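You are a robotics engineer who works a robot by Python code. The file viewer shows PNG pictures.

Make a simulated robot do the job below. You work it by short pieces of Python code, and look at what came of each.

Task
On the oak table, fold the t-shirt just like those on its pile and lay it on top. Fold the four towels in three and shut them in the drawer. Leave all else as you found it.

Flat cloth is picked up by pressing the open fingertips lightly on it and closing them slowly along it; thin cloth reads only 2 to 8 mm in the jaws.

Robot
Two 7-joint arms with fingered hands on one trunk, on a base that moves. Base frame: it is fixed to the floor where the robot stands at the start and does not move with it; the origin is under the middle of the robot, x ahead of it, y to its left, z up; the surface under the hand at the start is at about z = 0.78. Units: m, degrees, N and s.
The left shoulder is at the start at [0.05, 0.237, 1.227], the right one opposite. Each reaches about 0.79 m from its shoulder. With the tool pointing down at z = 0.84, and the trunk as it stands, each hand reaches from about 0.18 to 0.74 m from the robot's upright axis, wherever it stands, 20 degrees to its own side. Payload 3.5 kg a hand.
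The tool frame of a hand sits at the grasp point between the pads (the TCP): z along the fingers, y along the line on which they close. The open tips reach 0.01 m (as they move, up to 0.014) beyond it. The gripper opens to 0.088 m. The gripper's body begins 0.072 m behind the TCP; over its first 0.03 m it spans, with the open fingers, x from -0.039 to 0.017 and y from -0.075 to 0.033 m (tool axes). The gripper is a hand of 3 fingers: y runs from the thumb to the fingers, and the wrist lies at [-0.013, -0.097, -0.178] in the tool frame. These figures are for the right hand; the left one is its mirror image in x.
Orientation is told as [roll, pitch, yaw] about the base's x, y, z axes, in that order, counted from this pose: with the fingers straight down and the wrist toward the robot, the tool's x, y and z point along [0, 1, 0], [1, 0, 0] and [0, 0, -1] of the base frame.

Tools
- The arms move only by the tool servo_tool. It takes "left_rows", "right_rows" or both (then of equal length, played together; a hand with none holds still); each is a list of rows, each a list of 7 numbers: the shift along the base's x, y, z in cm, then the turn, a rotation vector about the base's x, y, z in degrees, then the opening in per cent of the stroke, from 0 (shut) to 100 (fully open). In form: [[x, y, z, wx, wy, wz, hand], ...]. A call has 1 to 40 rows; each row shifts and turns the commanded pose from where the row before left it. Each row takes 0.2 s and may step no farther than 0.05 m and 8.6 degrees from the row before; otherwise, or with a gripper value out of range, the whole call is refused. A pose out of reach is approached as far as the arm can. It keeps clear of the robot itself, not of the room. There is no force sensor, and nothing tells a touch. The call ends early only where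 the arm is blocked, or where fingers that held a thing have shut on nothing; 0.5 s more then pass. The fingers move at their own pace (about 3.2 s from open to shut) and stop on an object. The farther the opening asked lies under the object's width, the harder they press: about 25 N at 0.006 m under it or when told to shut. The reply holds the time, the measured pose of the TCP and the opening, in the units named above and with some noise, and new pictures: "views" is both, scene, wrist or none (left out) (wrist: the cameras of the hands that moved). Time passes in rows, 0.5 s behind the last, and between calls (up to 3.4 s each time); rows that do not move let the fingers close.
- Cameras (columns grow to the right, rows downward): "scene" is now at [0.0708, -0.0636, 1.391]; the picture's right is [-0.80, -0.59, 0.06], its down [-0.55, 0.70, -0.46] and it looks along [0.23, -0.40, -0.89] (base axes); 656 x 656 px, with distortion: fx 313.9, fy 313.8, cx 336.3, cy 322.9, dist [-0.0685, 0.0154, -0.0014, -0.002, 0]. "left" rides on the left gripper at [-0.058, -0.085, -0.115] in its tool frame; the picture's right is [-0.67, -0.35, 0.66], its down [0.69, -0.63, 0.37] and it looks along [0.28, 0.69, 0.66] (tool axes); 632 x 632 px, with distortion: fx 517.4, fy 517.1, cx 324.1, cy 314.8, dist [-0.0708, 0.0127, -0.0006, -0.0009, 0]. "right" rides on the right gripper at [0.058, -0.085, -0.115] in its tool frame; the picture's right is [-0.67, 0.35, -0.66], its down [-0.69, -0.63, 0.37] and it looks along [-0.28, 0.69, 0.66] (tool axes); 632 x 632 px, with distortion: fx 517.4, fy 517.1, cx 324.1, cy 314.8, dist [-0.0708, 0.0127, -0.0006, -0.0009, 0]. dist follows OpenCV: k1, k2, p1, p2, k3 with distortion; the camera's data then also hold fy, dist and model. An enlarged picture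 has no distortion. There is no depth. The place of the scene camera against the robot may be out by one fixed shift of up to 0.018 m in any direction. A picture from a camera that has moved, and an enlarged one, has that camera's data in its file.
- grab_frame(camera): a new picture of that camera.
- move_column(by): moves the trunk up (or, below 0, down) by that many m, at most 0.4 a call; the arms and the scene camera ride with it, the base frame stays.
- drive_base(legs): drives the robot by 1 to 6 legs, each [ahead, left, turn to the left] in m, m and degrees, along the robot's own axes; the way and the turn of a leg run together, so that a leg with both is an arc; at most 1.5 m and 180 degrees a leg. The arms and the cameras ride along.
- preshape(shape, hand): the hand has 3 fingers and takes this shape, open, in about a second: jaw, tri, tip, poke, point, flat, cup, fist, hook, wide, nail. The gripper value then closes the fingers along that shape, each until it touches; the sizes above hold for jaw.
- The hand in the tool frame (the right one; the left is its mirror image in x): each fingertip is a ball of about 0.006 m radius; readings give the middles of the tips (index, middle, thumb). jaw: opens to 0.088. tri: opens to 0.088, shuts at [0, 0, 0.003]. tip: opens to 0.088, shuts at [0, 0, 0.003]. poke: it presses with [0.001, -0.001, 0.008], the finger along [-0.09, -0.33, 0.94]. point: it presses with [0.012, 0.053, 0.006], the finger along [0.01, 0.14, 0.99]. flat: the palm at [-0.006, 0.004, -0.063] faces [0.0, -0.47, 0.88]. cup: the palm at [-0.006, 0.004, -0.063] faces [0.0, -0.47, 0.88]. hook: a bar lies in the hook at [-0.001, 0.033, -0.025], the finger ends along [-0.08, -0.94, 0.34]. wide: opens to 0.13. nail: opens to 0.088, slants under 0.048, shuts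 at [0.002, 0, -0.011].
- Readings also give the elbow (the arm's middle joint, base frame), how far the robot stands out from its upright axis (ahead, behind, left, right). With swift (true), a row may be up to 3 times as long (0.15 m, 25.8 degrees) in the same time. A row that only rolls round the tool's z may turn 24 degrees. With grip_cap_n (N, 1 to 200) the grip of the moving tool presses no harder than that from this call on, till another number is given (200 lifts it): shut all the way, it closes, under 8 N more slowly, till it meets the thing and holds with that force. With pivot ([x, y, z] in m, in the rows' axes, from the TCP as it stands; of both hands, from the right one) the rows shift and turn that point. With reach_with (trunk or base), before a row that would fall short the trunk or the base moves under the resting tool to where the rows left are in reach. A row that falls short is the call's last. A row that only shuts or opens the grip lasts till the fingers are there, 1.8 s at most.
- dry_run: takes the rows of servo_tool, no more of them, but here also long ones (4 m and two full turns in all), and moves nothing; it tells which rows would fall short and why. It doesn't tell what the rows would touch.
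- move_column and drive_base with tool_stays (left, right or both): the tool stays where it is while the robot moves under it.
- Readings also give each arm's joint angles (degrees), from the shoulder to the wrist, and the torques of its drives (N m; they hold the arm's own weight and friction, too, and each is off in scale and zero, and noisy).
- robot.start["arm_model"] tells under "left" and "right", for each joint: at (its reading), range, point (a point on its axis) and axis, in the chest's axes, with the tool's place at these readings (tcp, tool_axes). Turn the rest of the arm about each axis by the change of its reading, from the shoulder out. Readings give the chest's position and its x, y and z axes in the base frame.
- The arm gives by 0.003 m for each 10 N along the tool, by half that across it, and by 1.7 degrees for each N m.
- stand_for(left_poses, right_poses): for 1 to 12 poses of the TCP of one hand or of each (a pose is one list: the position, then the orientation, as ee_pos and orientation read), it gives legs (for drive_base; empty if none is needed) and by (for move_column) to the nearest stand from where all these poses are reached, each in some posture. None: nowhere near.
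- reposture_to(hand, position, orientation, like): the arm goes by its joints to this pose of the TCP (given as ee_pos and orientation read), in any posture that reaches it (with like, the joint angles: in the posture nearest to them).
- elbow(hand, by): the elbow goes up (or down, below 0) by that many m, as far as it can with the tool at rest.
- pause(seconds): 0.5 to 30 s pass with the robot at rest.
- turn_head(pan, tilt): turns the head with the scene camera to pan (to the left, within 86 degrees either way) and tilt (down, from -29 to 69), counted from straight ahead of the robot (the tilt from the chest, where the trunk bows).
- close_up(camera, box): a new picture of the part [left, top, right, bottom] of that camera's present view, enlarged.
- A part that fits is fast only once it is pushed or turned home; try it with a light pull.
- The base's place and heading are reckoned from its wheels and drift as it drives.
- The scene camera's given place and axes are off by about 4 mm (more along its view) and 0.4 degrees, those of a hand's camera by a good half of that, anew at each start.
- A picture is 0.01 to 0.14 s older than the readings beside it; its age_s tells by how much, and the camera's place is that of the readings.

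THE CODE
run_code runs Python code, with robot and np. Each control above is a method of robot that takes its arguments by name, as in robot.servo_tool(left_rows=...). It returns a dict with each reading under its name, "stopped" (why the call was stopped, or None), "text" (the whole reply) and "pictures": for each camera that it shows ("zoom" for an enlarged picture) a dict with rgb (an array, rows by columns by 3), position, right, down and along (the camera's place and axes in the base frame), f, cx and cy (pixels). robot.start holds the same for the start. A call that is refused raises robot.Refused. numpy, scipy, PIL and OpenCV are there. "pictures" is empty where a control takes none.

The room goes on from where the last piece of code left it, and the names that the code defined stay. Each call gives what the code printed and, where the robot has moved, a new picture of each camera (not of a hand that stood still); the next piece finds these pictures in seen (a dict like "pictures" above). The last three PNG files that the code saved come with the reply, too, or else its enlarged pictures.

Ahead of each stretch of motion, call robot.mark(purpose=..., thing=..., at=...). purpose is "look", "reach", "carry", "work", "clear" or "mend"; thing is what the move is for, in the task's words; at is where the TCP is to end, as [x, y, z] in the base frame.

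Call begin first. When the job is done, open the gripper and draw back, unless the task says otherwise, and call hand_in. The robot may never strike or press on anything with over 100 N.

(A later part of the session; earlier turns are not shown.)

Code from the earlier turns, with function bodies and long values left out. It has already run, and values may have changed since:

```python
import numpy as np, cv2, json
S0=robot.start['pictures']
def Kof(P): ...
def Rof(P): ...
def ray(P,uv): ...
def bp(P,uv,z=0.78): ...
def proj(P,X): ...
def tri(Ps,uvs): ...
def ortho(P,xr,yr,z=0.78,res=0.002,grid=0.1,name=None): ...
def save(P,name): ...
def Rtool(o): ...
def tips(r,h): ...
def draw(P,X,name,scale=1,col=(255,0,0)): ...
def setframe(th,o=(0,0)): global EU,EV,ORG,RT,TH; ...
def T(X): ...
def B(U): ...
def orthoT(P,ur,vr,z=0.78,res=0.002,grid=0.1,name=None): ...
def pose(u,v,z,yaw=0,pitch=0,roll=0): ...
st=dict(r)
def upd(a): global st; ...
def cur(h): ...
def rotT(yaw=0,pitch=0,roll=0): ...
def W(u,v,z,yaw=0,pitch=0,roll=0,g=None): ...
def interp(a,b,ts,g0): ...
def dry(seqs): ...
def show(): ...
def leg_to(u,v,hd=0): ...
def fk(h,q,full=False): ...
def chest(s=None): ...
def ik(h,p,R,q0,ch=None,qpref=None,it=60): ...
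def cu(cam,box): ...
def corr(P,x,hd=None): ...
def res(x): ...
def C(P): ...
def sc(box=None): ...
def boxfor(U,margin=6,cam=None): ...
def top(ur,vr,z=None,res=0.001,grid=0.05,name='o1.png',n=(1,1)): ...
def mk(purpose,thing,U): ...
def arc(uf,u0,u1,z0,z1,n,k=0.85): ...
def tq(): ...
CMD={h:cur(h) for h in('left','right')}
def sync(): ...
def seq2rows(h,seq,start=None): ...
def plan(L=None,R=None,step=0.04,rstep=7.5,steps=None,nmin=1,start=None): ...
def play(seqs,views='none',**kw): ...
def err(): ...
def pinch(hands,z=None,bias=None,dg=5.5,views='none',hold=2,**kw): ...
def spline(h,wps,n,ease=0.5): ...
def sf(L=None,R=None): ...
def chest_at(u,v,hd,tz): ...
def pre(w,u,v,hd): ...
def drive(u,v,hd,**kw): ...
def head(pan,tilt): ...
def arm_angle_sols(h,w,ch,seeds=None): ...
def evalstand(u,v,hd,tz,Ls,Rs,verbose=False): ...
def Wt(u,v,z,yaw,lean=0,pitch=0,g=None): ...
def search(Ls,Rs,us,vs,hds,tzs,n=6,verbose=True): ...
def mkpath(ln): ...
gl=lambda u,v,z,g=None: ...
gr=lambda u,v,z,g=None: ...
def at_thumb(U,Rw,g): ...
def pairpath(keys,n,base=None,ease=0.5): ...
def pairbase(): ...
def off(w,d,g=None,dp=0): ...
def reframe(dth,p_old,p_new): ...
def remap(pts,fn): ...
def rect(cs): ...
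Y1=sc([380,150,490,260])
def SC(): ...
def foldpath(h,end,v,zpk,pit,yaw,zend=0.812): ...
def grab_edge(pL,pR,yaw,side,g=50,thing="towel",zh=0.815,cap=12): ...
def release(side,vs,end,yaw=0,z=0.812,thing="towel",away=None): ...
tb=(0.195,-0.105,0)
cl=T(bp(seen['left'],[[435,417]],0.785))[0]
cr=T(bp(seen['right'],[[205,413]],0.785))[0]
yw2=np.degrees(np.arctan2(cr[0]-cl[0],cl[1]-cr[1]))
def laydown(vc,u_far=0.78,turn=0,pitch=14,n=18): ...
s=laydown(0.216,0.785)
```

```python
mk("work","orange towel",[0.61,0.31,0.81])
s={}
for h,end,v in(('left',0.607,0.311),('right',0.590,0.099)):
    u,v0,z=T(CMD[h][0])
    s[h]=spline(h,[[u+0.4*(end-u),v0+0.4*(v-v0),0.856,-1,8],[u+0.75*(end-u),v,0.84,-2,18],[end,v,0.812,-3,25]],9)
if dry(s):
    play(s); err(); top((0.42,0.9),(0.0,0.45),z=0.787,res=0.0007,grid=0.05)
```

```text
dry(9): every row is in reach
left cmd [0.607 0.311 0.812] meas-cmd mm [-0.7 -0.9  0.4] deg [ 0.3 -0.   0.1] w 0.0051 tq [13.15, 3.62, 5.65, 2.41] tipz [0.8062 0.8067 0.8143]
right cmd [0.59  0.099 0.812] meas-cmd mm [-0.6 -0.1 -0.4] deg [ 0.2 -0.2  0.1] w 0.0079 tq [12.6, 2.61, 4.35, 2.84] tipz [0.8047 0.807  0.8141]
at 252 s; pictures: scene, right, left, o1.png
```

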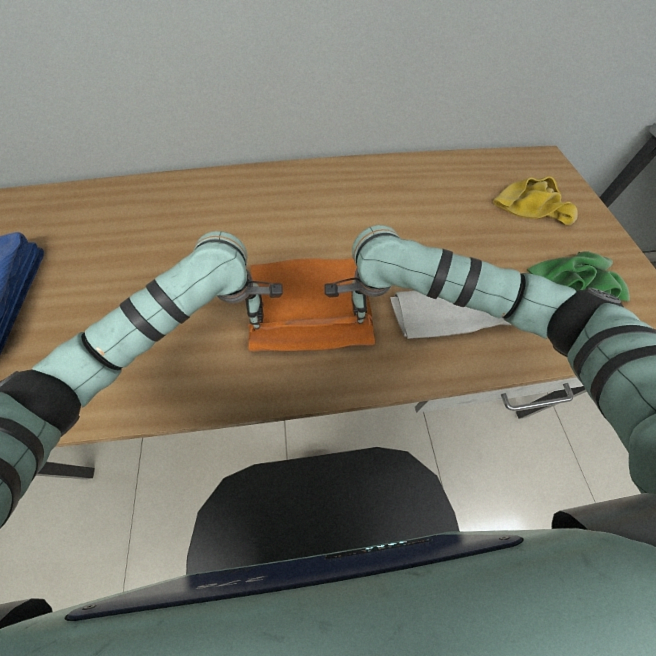

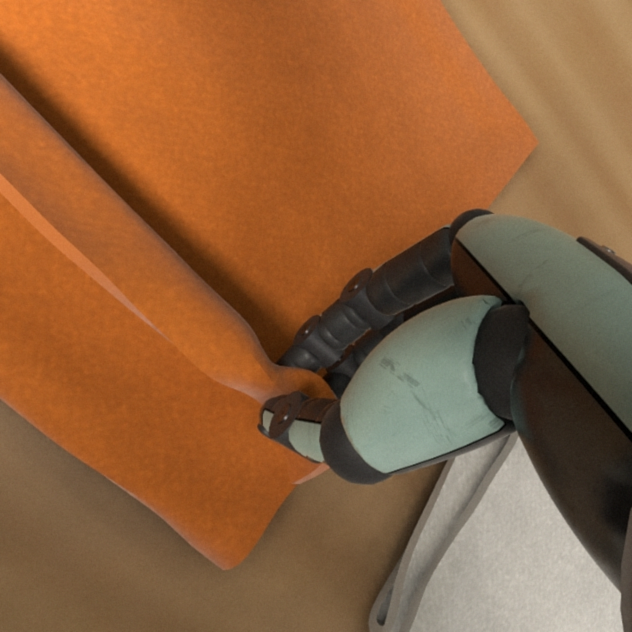

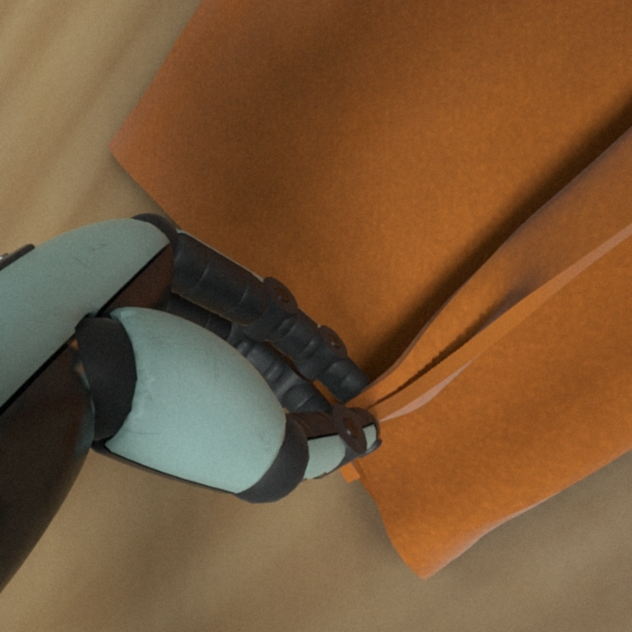

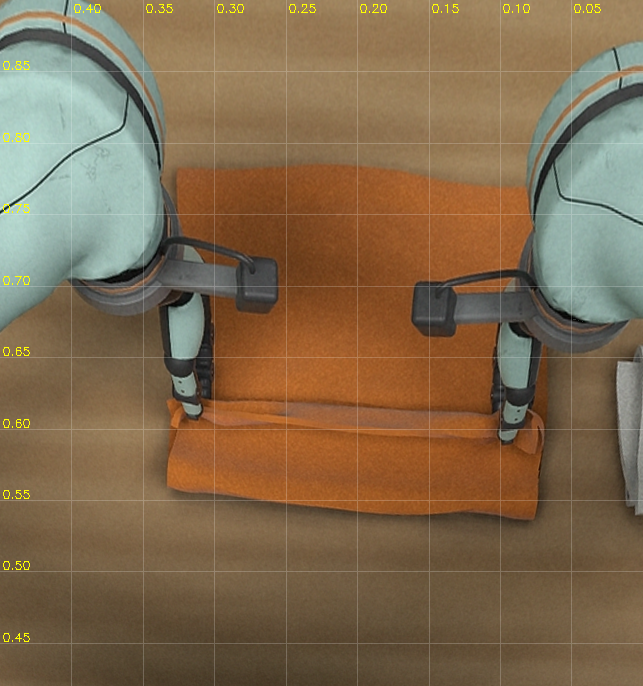

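```python
release(1,{'left':0.311,'right':0.099},{'left':0.595,'right':0.586},yaw=-3,z=0.804,thing="orange towel",away={'left':W(0.72,0.325,0.86,-3,0,g=50),'right':W(0.705,0.065,0.86,-3,0,g=50)}); show()
top((0.42,0.9),(0.0,0.45),z=0.787,res=0.0007,grid=0.05);
```

```text
dry(17): every row is in reach
left T [0.7199 0.324  0.8601] rpy [ 0.2  0.  -3. ] w 0.0431 elbow [0.426 0.553 1.022] q [49.4, 30.5, -45.7, 88.2, 49.2, -87.0, 76.8]
right T [0.7045 0.0638 0.8597] rpy [-0.2  0.1 -2.8] w 0.0429 elbow [ 0.421 -0.164  1.05 ] q [51.6, 40.2, -53.7, 94.2, 52.8, -86.0, 88.0]
base [0.1479 0.2137] -0.7 chest [0.1483 0.2156 1.1957] bow 5.4 travel [-0.271, 0.183] out [0.63, 0.26, 0.41, 0.45] clock 256.0
at 256 s; pictures: scene, right, left, o1.png
```

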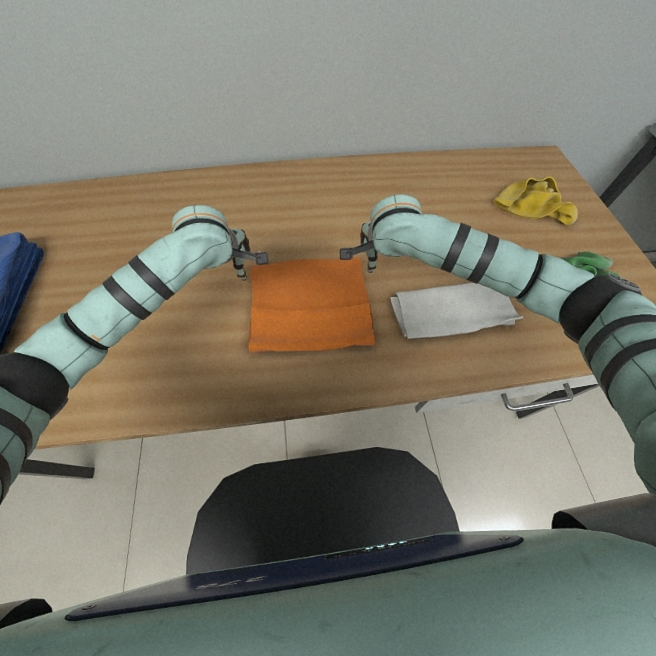

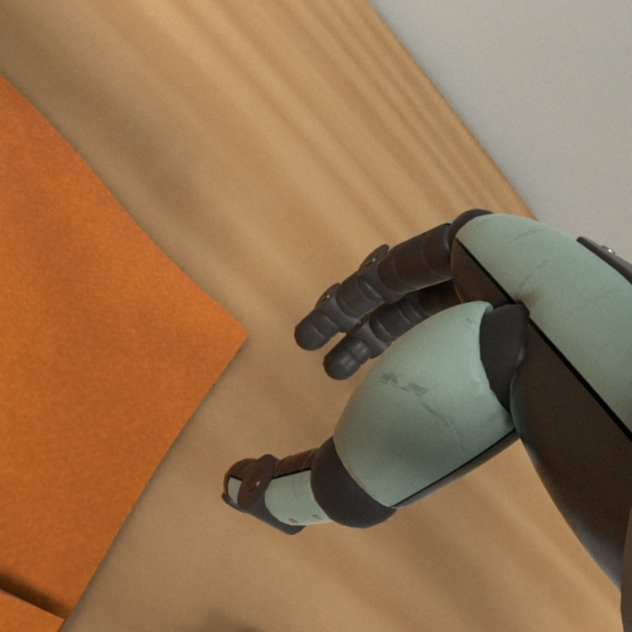

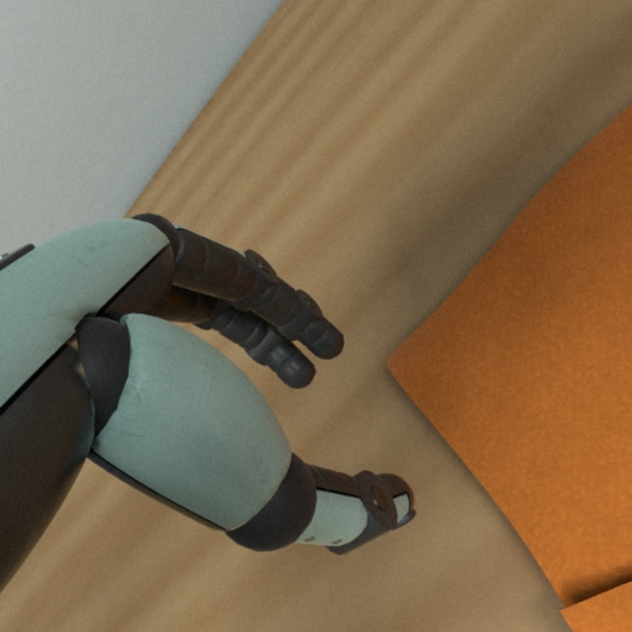

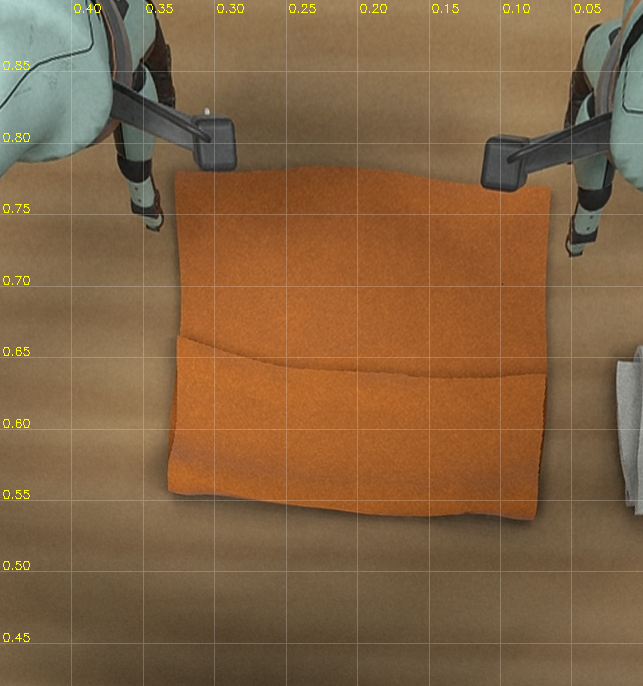

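```python
cl=T(bp(seen['left'],[[385,360]],0.784))[0]; cr=T(bp(seen['right'],[[249,335]],0.784))[0]; print(cl,cr)
def second_fold(cl,cr,ends,vs,thing,yawf):
    yw2=np.degrees(np.arctan2(cr[0]-cl[0],cl[1]-cr[1]))
    if not grab_edge(cl+[0.001,-0.024,0],cr+[0.001,0.024,0],yw2,-1,thing=thing): return False
    mk("work",thing,[ends['left'],vs['left'],0.81]); s={}
    for h in ends:
        u,v0,z=T(CMD[h][0]); end=ends[h]; v=vs[h]
        s[h]=spline(h,[[u-0.012,v0,0.82,yw2],[u+0.32*(end-u),v0+0.3*(v-v0),0.848,yw2,-3],[u+0.58*(end-u),v0+0.6*(v-v0),0.856,yawf,-10],[u+0.83*(end-u),v,0.843,yawf,-18],[end,v,0.818,yawf,-25]],15)
    if dry(s): play(s); err(); return True
second_fold(cl,cr,{'left':0.617,'right':0.598},{'left':0.307,'right':0.097},"orange towel",-3)
top((0.42,0.9),(0.0,0.45),z=0.79,res=0.0007,grid=0.05);
```

```text
[0.7836 0.3288 0.784 ] [0.7729 0.0659 0.784 ]
dry(5): every row is in reach
widths [0.0101, 0.0097]
dry(15): every row is in reach
left cmd [0.617 0.307 0.818] meas-cmd mm [-0.7 -0.7 -0.1] deg [ 0.1 -0.   0.1] w 0.0101 tq [9.88, 2.05, 5.03, 3.37] tipz [0.819  0.8193 0.8152]
right cmd [0.598 0.097 0.818] meas-cmd mm [-0.8 -0.   0.2] deg [0.  0.1 0.1] w 0.0099 tq [9.71, 1.65, 3.4, 3.88] tipz [0.82   0.818  0.8156]
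at 264 s; pictures: scene, right, left, o1.png
```

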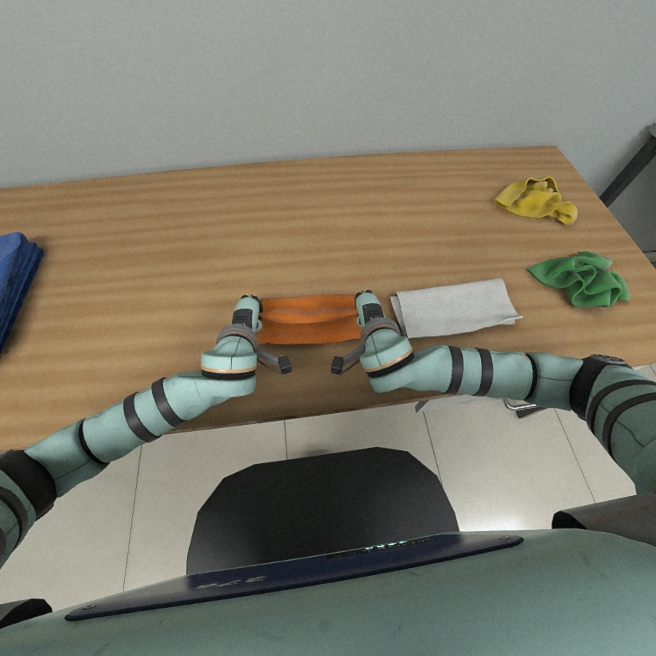

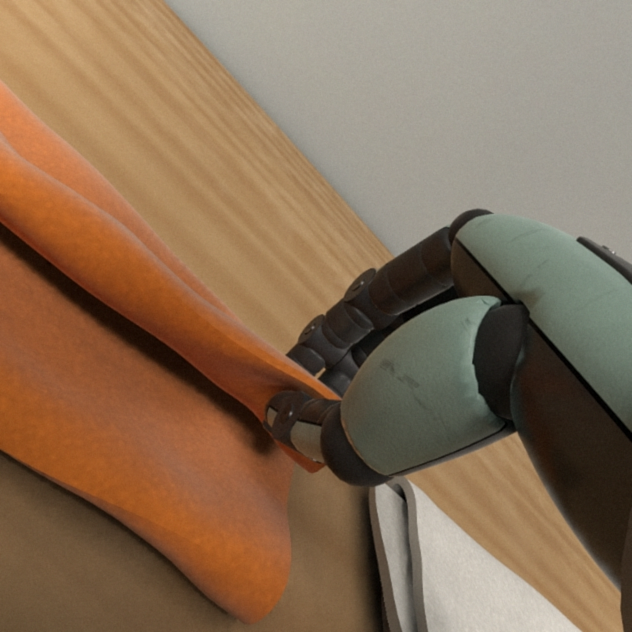

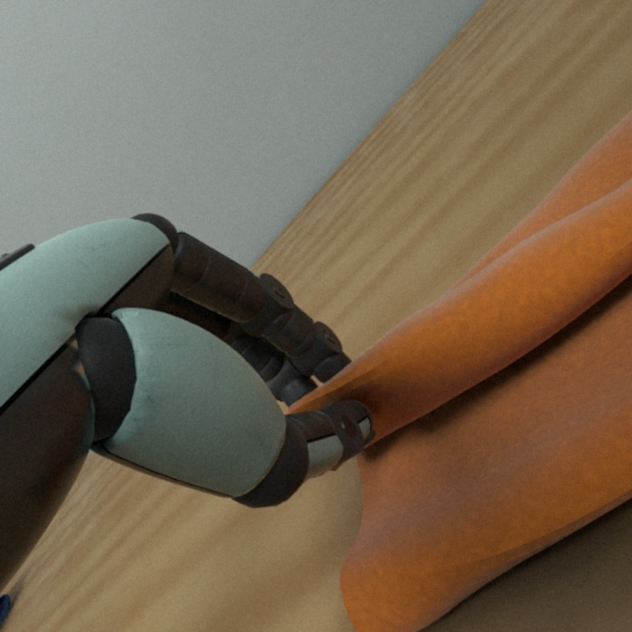

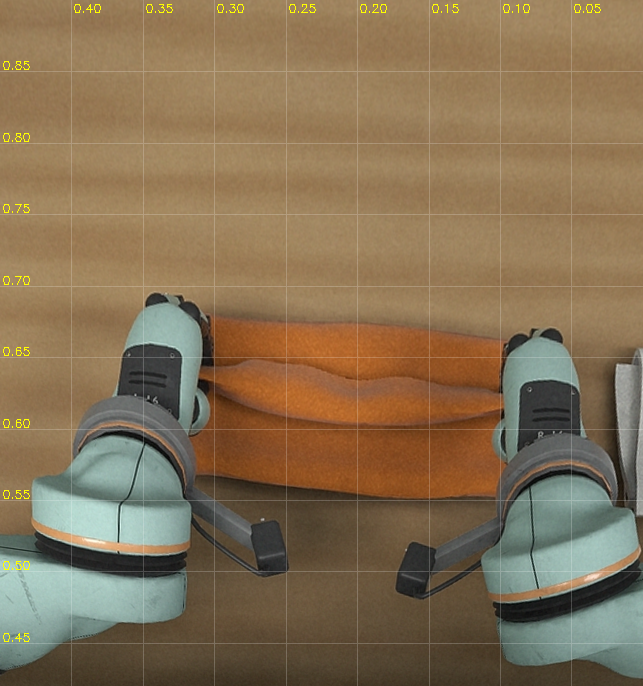

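```python
release(-1,{'left':0.307,'right':0.097},{'left':0.620,'right':0.602},yaw=-3,thing="orange towel",away={'left':W(0.55,0.40,0.92,0,0,g=50),'right':W(0.53,0.0,0.92,0,0,g=50)}); show()
top((0.42,0.9),(0.0,0.45),z=0.793,res=0.0007,grid=0.05);
G2=sc([520,225,635,340]); Y2=sc([482,145,592,255]); save(G2,'z1.png'); save(Y2,'z2.png')
```

```text
dry(17): every row is in reach
left T [0.5492 0.3995 0.9202] rpy [ 0.2  0.  -0. ] w 0.0438 elbow [0.315 0.638 0.986] q [24.6, 42.9, -29.9, 135.5, 62.1, -120.2, 95.2]
right T [ 0.5292 -0.0001  0.9201] rpy [ 0.2 -0.1  0.3] w 0.0438 elbow [ 0.311 -0.273  1.071] q [30.1, 63.5, -40.7, 140.0, 61.1, -102.3, 101.3]
base [0.1479 0.2137] -0.7 chest [0.1467 0.2155 1.1955] bow 5.3 travel [-0.271, 0.183] out [0.46, 0.26, 0.5, 0.56] clock 269.3
at 269 s; pictures: scene, right, left, o1.png, z1.png, z2.png
```

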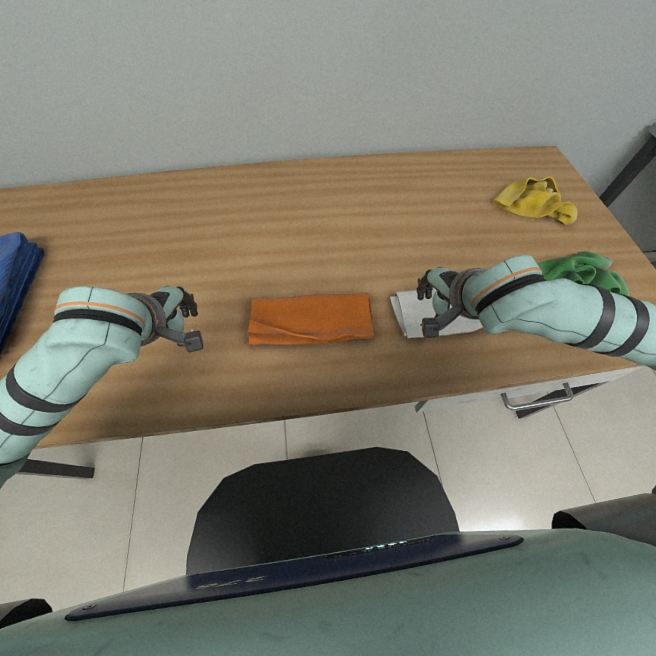

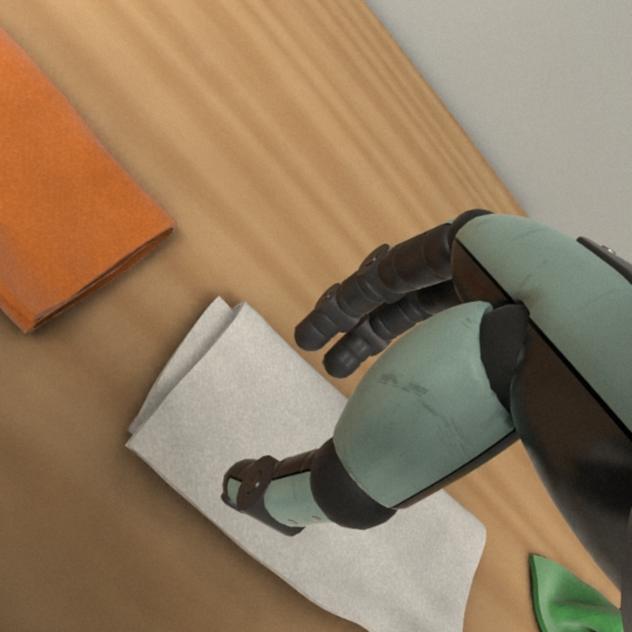

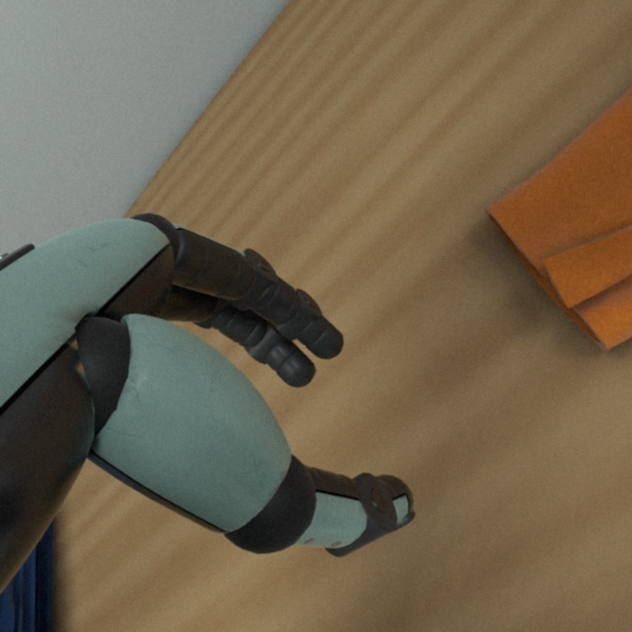

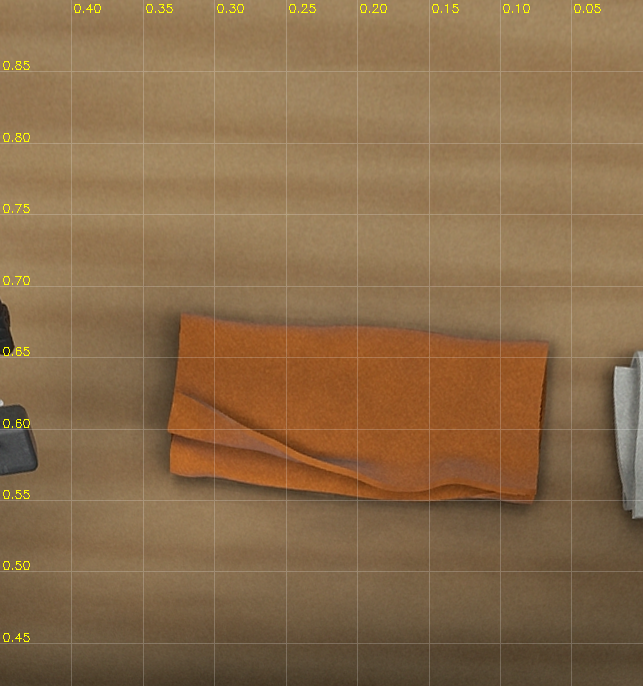

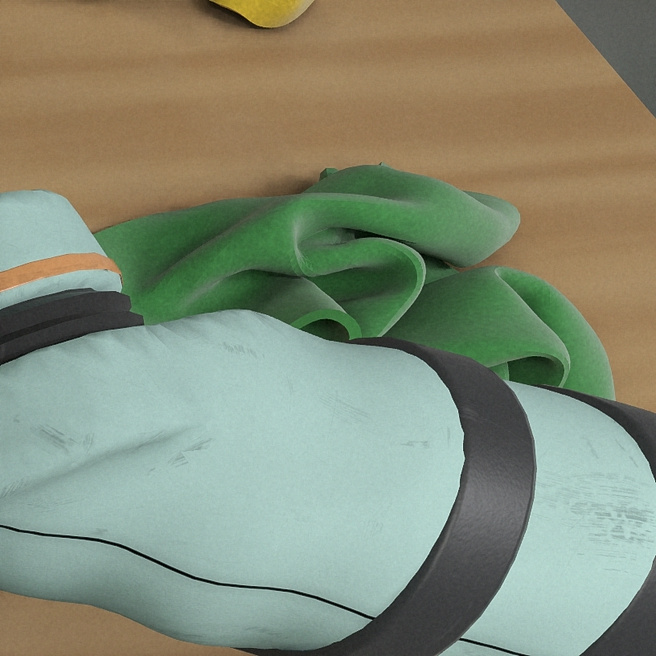

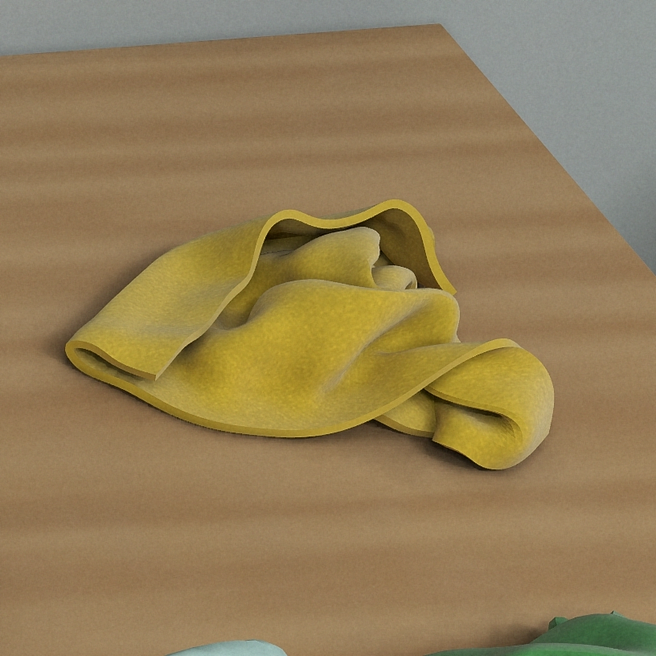

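```python
mk("mend","orange towel",[0.55,0.31,0.82])
s=plan(L=[W(0.625,0.312,0.85,-3,22),W(0.622,0.308,0.8125,-3,25),W(0.585,0.31,0.814,-3,25),W(0.545,0.312,0.818,-3,25),W(0.54,0.38,0.90,0,0)],steps=[0.035,0.013,0.01,0.01,0.035])
if dry(s):
    play(s); top((0.42,0.9),(0.0,0.45),z=0.793,res=0.0007,grid=0.05)
```

```text
dry(20): every row is in reach
at 274 s; pictures: scene, left, o1.png
```

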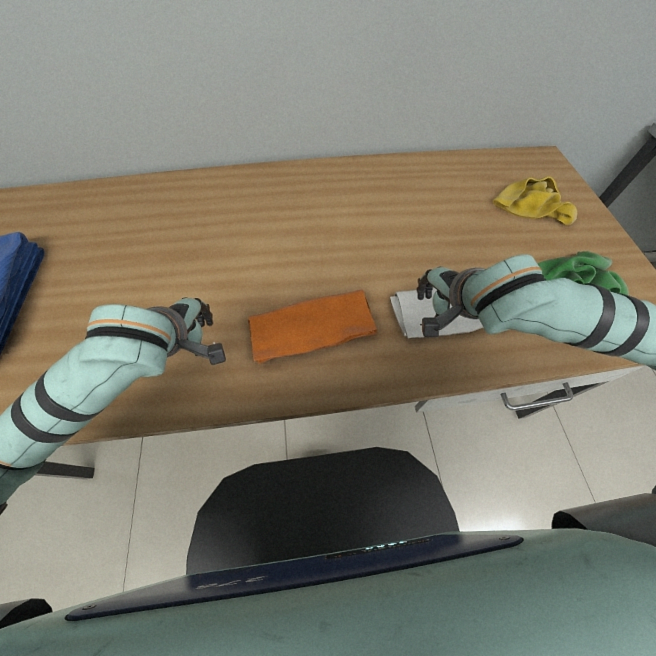

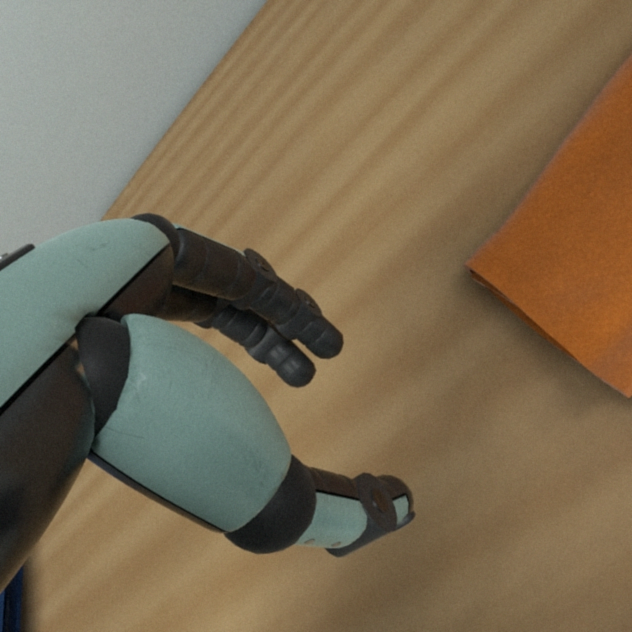

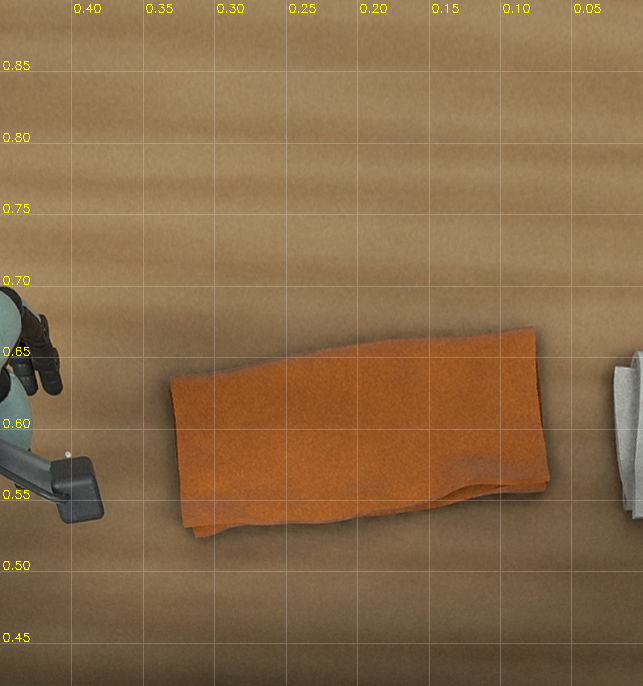

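```python
Q0=C(S0['scene'])
print('grey top',T(bp(Q0,[[383,47],[515,150],[656,88]],0.78)))
print('feet',T(bp(Q0,[[563,205],[383,335]],0.0)))
print('oak corner',T(bp(Q0,[[455,222],[308,87]],0.78)))
for nm,a_,b_ in(('P',(140,377),(156,378)),('Q',(499,292),(456,293)),('R',(437,450),(433,440)),('hump1',(295,195),(288,211)),('hump2',(420,187),(393,200)),('leftfold',(58,338),(66,350)),('front',(495,343),(503,340))):
    X,e=tri([Y1,Y2],[a_,b_]); print(nm,T(X),np.round(e,4))
```

```text
grey top [[ 1.3992 -1.0961  0.78  ]
 [ 0.6159 -1.0842  0.78  ]
 [ 0.6455 -2.0693  0.78  ]]
feet [[ 0.6701 -2.277   0.    ]
 [ 0.5042 -0.6282  0.    ]]
oak corner [[ 0.4634 -0.6677  0.78  ]
 [ 1.2405 -0.64    0.78  ]]
P [ 0.8796 -0.3673  0.8053] [0.0013 0.0013]
Q [ 0.9186 -0.5474  0.806 ] [0.0013 0.0013]
R [ 0.8293 -0.4941  0.7966] [0.002 0.002]
hump1 [ 0.9457 -0.4454  0.8441] [0.0019 0.0019]
hump2 [ 0.9516 -0.5071  0.8399] [0.0016 0.0016]
leftfold [ 0.9127 -0.3365  0.8001] [0.0025 0.0025]
front [ 0.848  -0.5107  0.8385] [0.0019 0.0019]
at 274 s; pictures: none, as the robot has not moved
```

```python
mk("reach","green towel",[0.68,-0.35,0.79])
drive(0.14,-0.44,0); show()
G3=sc(boxfor([[0.5,-0.3,0.79],[0.75,-0.3,0.79],[0.5,-0.62,0.79],[0.75,-0.62,0.79]],0)); save(G3,'z1.png')
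top((0.38,1.05),(-0.75,-0.2),z=0.79,res=0.0007,grid=0.05,n=(2,1));
```

```text
left T [ 0.5364 -0.2695  0.9006] rpy [0.  0.1 0.9] w 0.0438 elbow [ 0.311 -0.023  0.979] q [24.9, 41.1, -36.0, 134.9, 57.1, -119.8, 98.5]
right T [ 0.5312 -0.6487  0.9208] rpy [ 0.1 -0.1  1. ] w 0.0438 elbow [ 0.317 -0.926  1.072] q [30.2, 63.6, -40.7, 140.0, 61.2, -102.3, 101.3]
base [ 0.1446 -0.4349] 0.4 chest [ 0.1461 -0.4372  1.1955] bow 5.3 travel [-0.271, 0.183] out [0.45, 0.26, 0.49, 0.56] clock 277.6
at 278 s; pictures: scene, right, left, z1.png, o1.png
```

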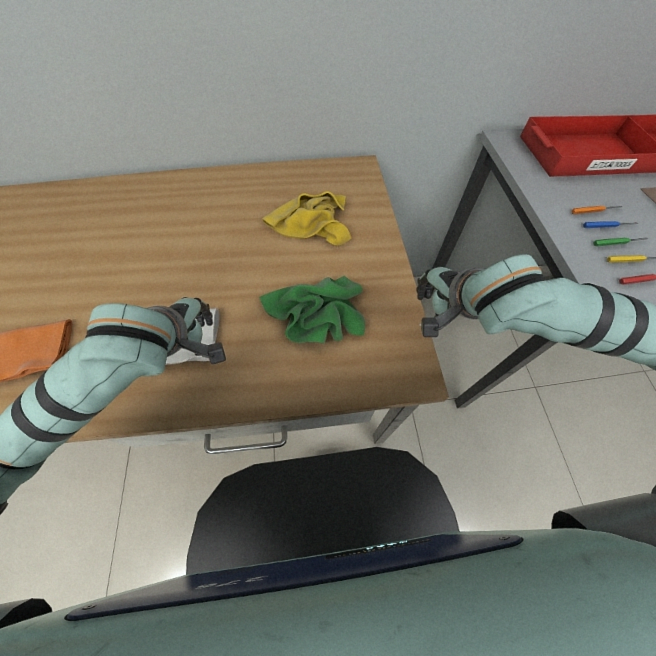

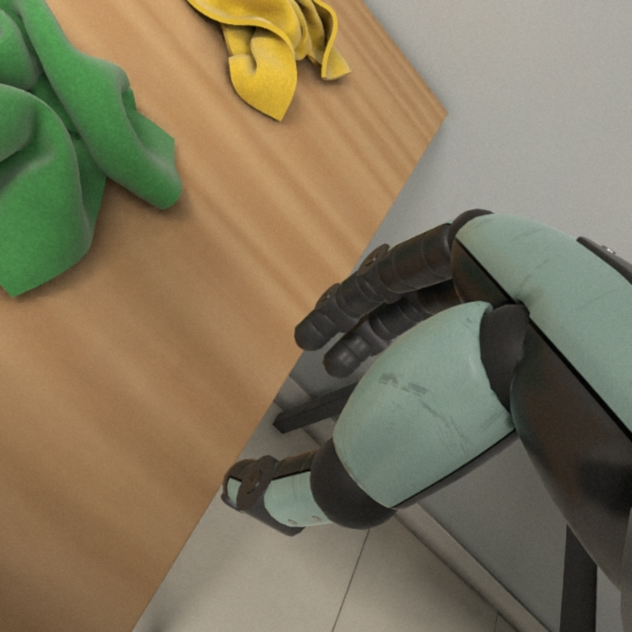

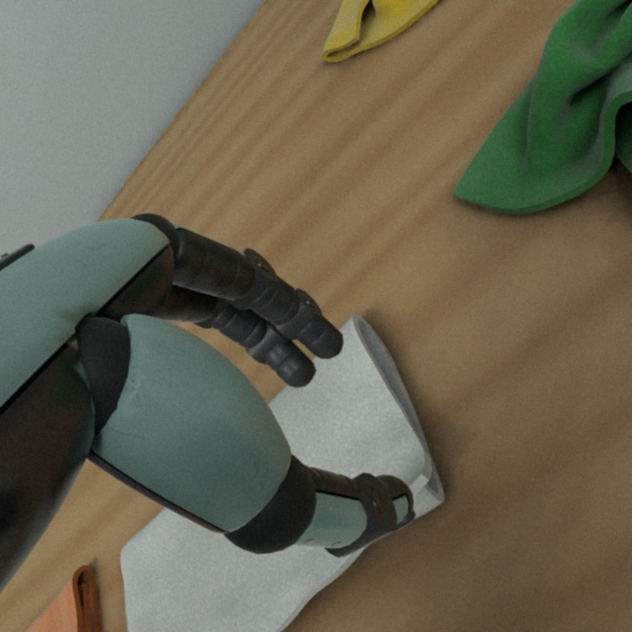

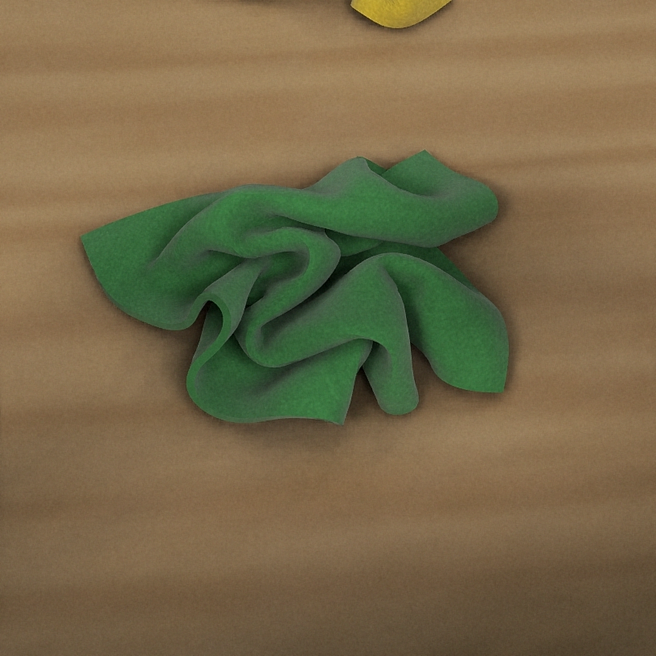

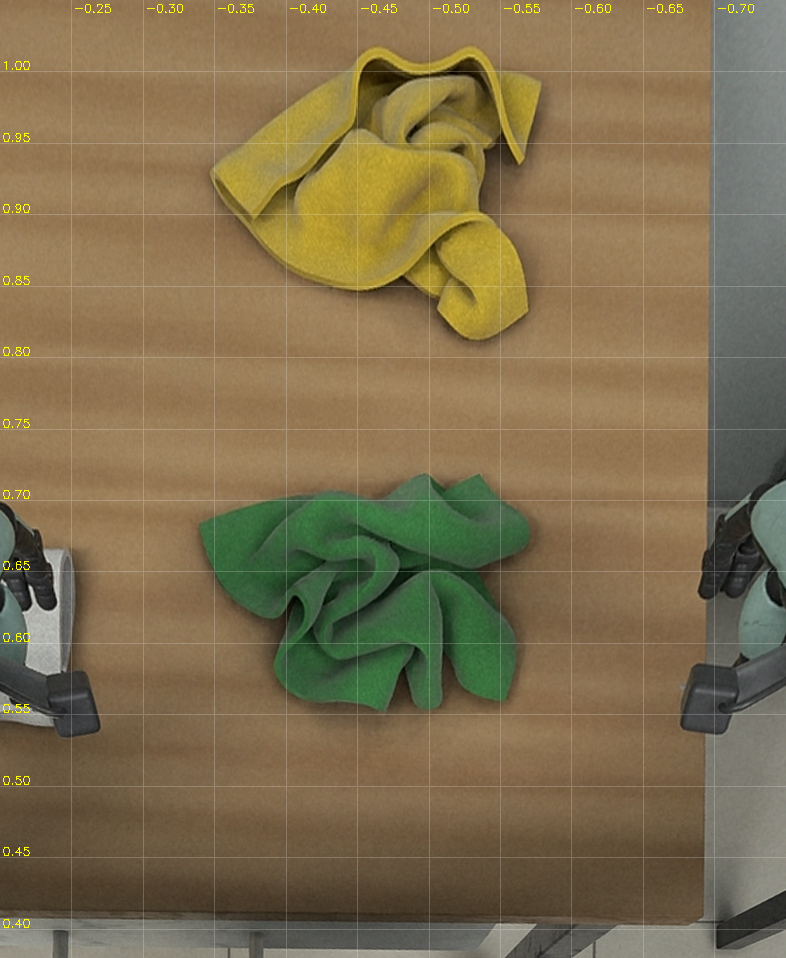

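```python
GW=cu('right',[40,30,240,230]); save(GW,'z1.png')
G4=sc([300,262,380,342]); save(G4,'z2.png')
GL=cu('left',[432,20,632,220]); save(GL,'z3.png')
```

```text
at 278 s; pictures: z1.png, z2.png, z3.png
```

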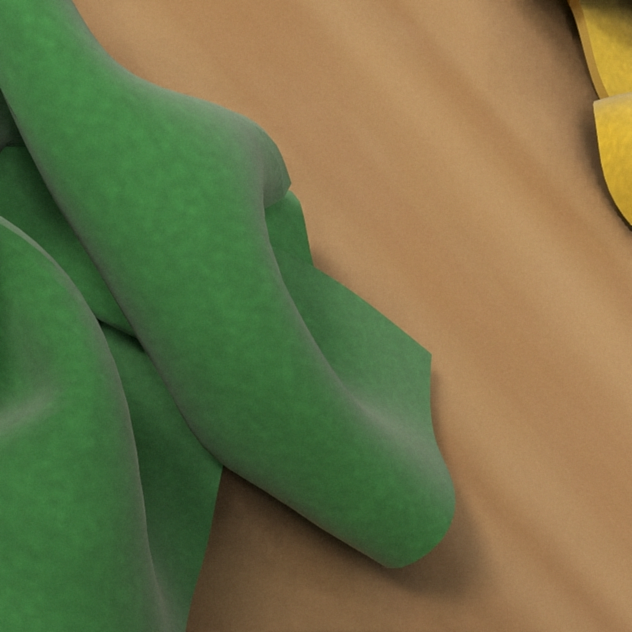

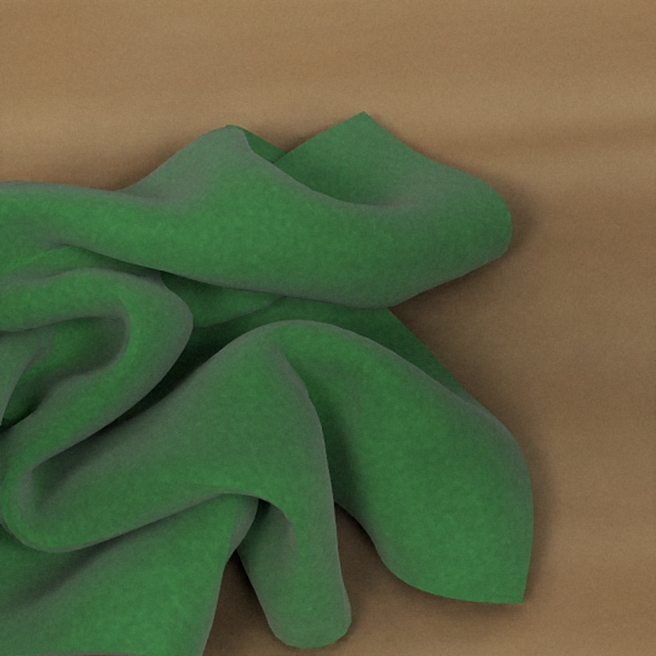

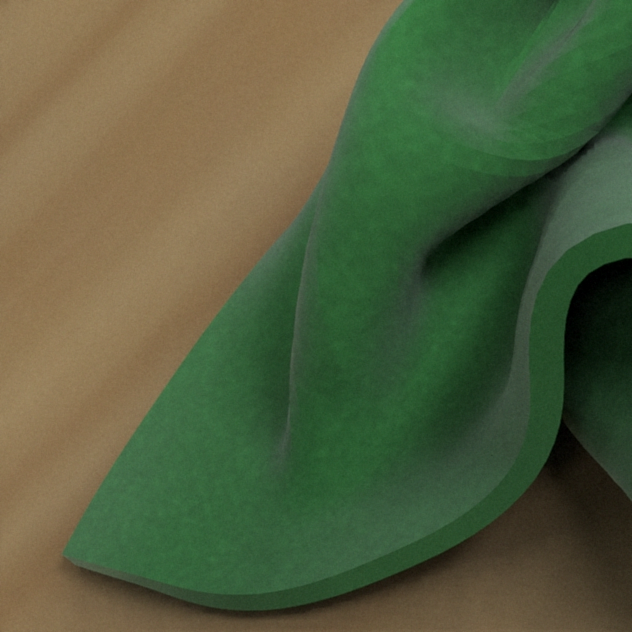

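```python
for nm,Ps,uv in(('C',[GW,G4],[(431,353),(364,112)]),('rollend',[GW,G4],[(400,568),(508,255)]),('pleat',[GW,G4],[(314,267),(276,160)]),('notch',[GW,G4],[(223,467),(388,308)]),('A',[GL,G3],[(63,553),(79,237)])):
    X,e=tri(Ps,uv); print(nm,T(X),np.round(e,4))
print(T(bp(GL,[[63,553],[160,390],[240,280],[230,596]],0.785)))
print(T(bp(GW,[[431,353],[314,267],[430,410]],0.785)))
```

```text
C [ 0.7185 -0.536   0.7902] [0.0006 0.0006]
rollend [ 0.661  -0.5671  0.7968] [0.0009 0.0009]
pleat [ 0.7041 -0.5098  0.794 ] [0.0024 0.0024]
notch [ 0.6514 -0.5328  0.7921] [0.0011 0.0011]
A [ 0.6826 -0.3386  0.7894] [0.0005 0.0005]
[[ 0.6866 -0.3391  0.785 ]
 [ 0.7001 -0.3748  0.785 ]
 [ 0.7061 -0.4001  0.785 ]
 [ 0.6477 -0.3535  0.785 ]]
[[ 0.7252 -0.5351  0.785 ]
 [ 0.7168 -0.5076  0.785 ]
 [ 0.712  -0.5447  0.785 ]]
at 278 s; pictures: none, as the robot has not moved
```

```python
pL=(0.670,-0.367); pR=(0.698,-0.538); yL,yR=13,27
s=plan(L=[W(0.65,-0.35,0.87,yL,2,g=48),W(*pL,0.825,yL,2,g=48),W(*pL,0.79,yL,2,g=48)],R=[W(0.68,-0.56,0.87,yR,2,g=40),W(*pR,0.825,yR,2,g=40),W(*pR,0.79,yR,2,g=40)],steps=[0.04,0.02,0.009])
if dry(s):
    play(s,grip_cap_n=12); err()
    pinch(['left','right'],bias={'left':-0.6,'right':-0.9},z=0.7895); err()
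    if min(st['left_width'],st['right_width'])>0.003:
        mk("work","green towel",[0.66,-0.35,1.12])
        play(plan(L=[W(0.665,-0.362,0.85,6)],R=[W(0.675,-0.552,0.85,15)],step=0.015)); err()
```

```text
dry(12): every row is in reach
left cmd [ 0.67  -0.367  0.79 ] meas-cmd mm [ 0. -1.  2.] deg [ 0.2 -0.1 -0. ] w 0.0433 tq [11.55, 1.47, 3.68, 1.58] tipz [0.7886 0.7885 0.7913]
right cmd [ 0.698 -0.538  0.79 ] meas-cmd mm [-0.1 -0.9  2.8] deg [-0.   0.2 -0. ] w 0.0363 tq [10.59, 1.69, 2.01, 1.19] tipz [0.7887 0.7883 0.7921]
left cmd [ 0.6577 -0.3699  0.7895] meas-cmd mm [ 0.1 -0.7  2.3] deg [ 0.1 -0.2  0.1] w 0.0106 tq [10.56, 0.68, 3.32, 1.74] tipz [0.7886 0.7892 0.7914]
right cmd [ 0.6839 -0.5452  0.7895] meas-cmd mm [ 0.8 -0.8  2.5] deg [ 0.1 -0.   0.1] w 0.0114 tq [8.87, 2.19, 1.55, 1.44] tipz [0.7889 0.7891 0.7925]
left cmd [ 0.665 -0.362  0.85 ] meas-cmd mm [ 0.5 -1.1  0.7] deg [ 0.1  0.1 -0. ] w 0.0064 tq [13.92, 1.38, 5.44, 2.37] tipz [0.8469 0.8474 0.8503]
right cmd [ 0.675 -0.552  0.85 ] meas-cmd mm [-0.2 -1.7 -0.6] deg [ 0.3 -0.2  0. ] w 0.0081 tq [13.32, 2.15, 4.14, 2.89] tipz [0.8467 0.8471 0.8487]
at 285 s; pictures: scene, right, left
```

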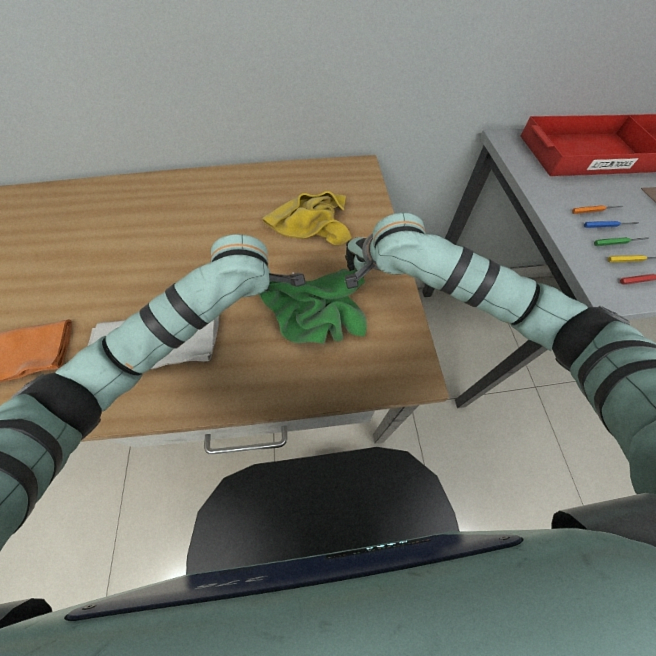

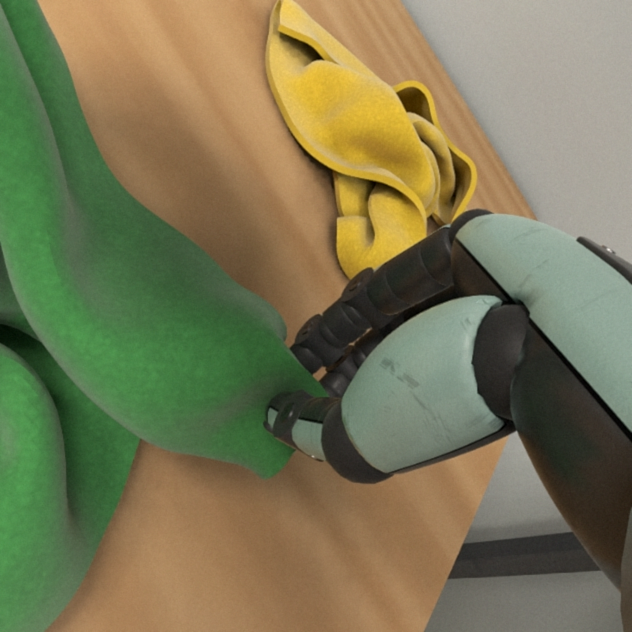

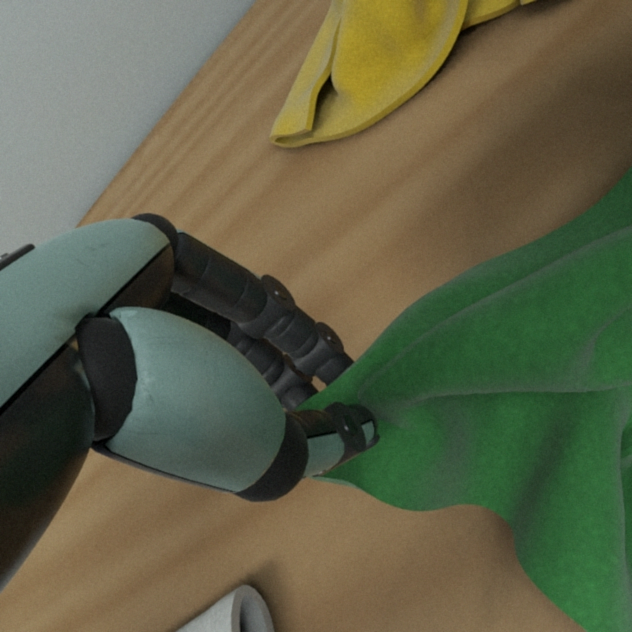

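```python
s={'left':spline('left',[[0.655,-0.362,0.95,3,-3],[0.64,-0.362,1.05,0,-8],[0.62,-0.362,1.135,0,-12]],12),'right':spline('right',[[0.66,-0.567,0.95,8,-3],[0.64,-0.575,1.05,3,-8],[0.62,-0.578,1.135,0,-12]],12)}
if dry(s):
    play(s); show(); save(sc([190,120,440,370]),'z1.png')
```

```text
dry(12): every row is in reach
left T [ 0.6198 -0.3632  1.1355] rpy [ -0.  -11.8   0.1] w 0.0051 elbow [ 0.482 -0.092  1.165] q [76.6, 39.9, -42.2, 123.2, 98.8, -144.1, 130.5]
right T [ 0.6199 -0.5801  1.1349] rpy [ -0.1 -11.9   0.2] w 0.0077 elbow [ 0.449 -0.85   1.168] q [69.9, 53.6, -36.2, 129.3, 95.9, -132.3, 118.3]
base [ 0.1446 -0.4347] 0.4 chest [ 0.1476 -0.4384  1.1947] bow 5.4 travel [-0.271, 0.183] out [0.51, 0.26, 0.41, 0.49] clock 288.5
at 289 s; pictures: scene, right, left, z1.png
```

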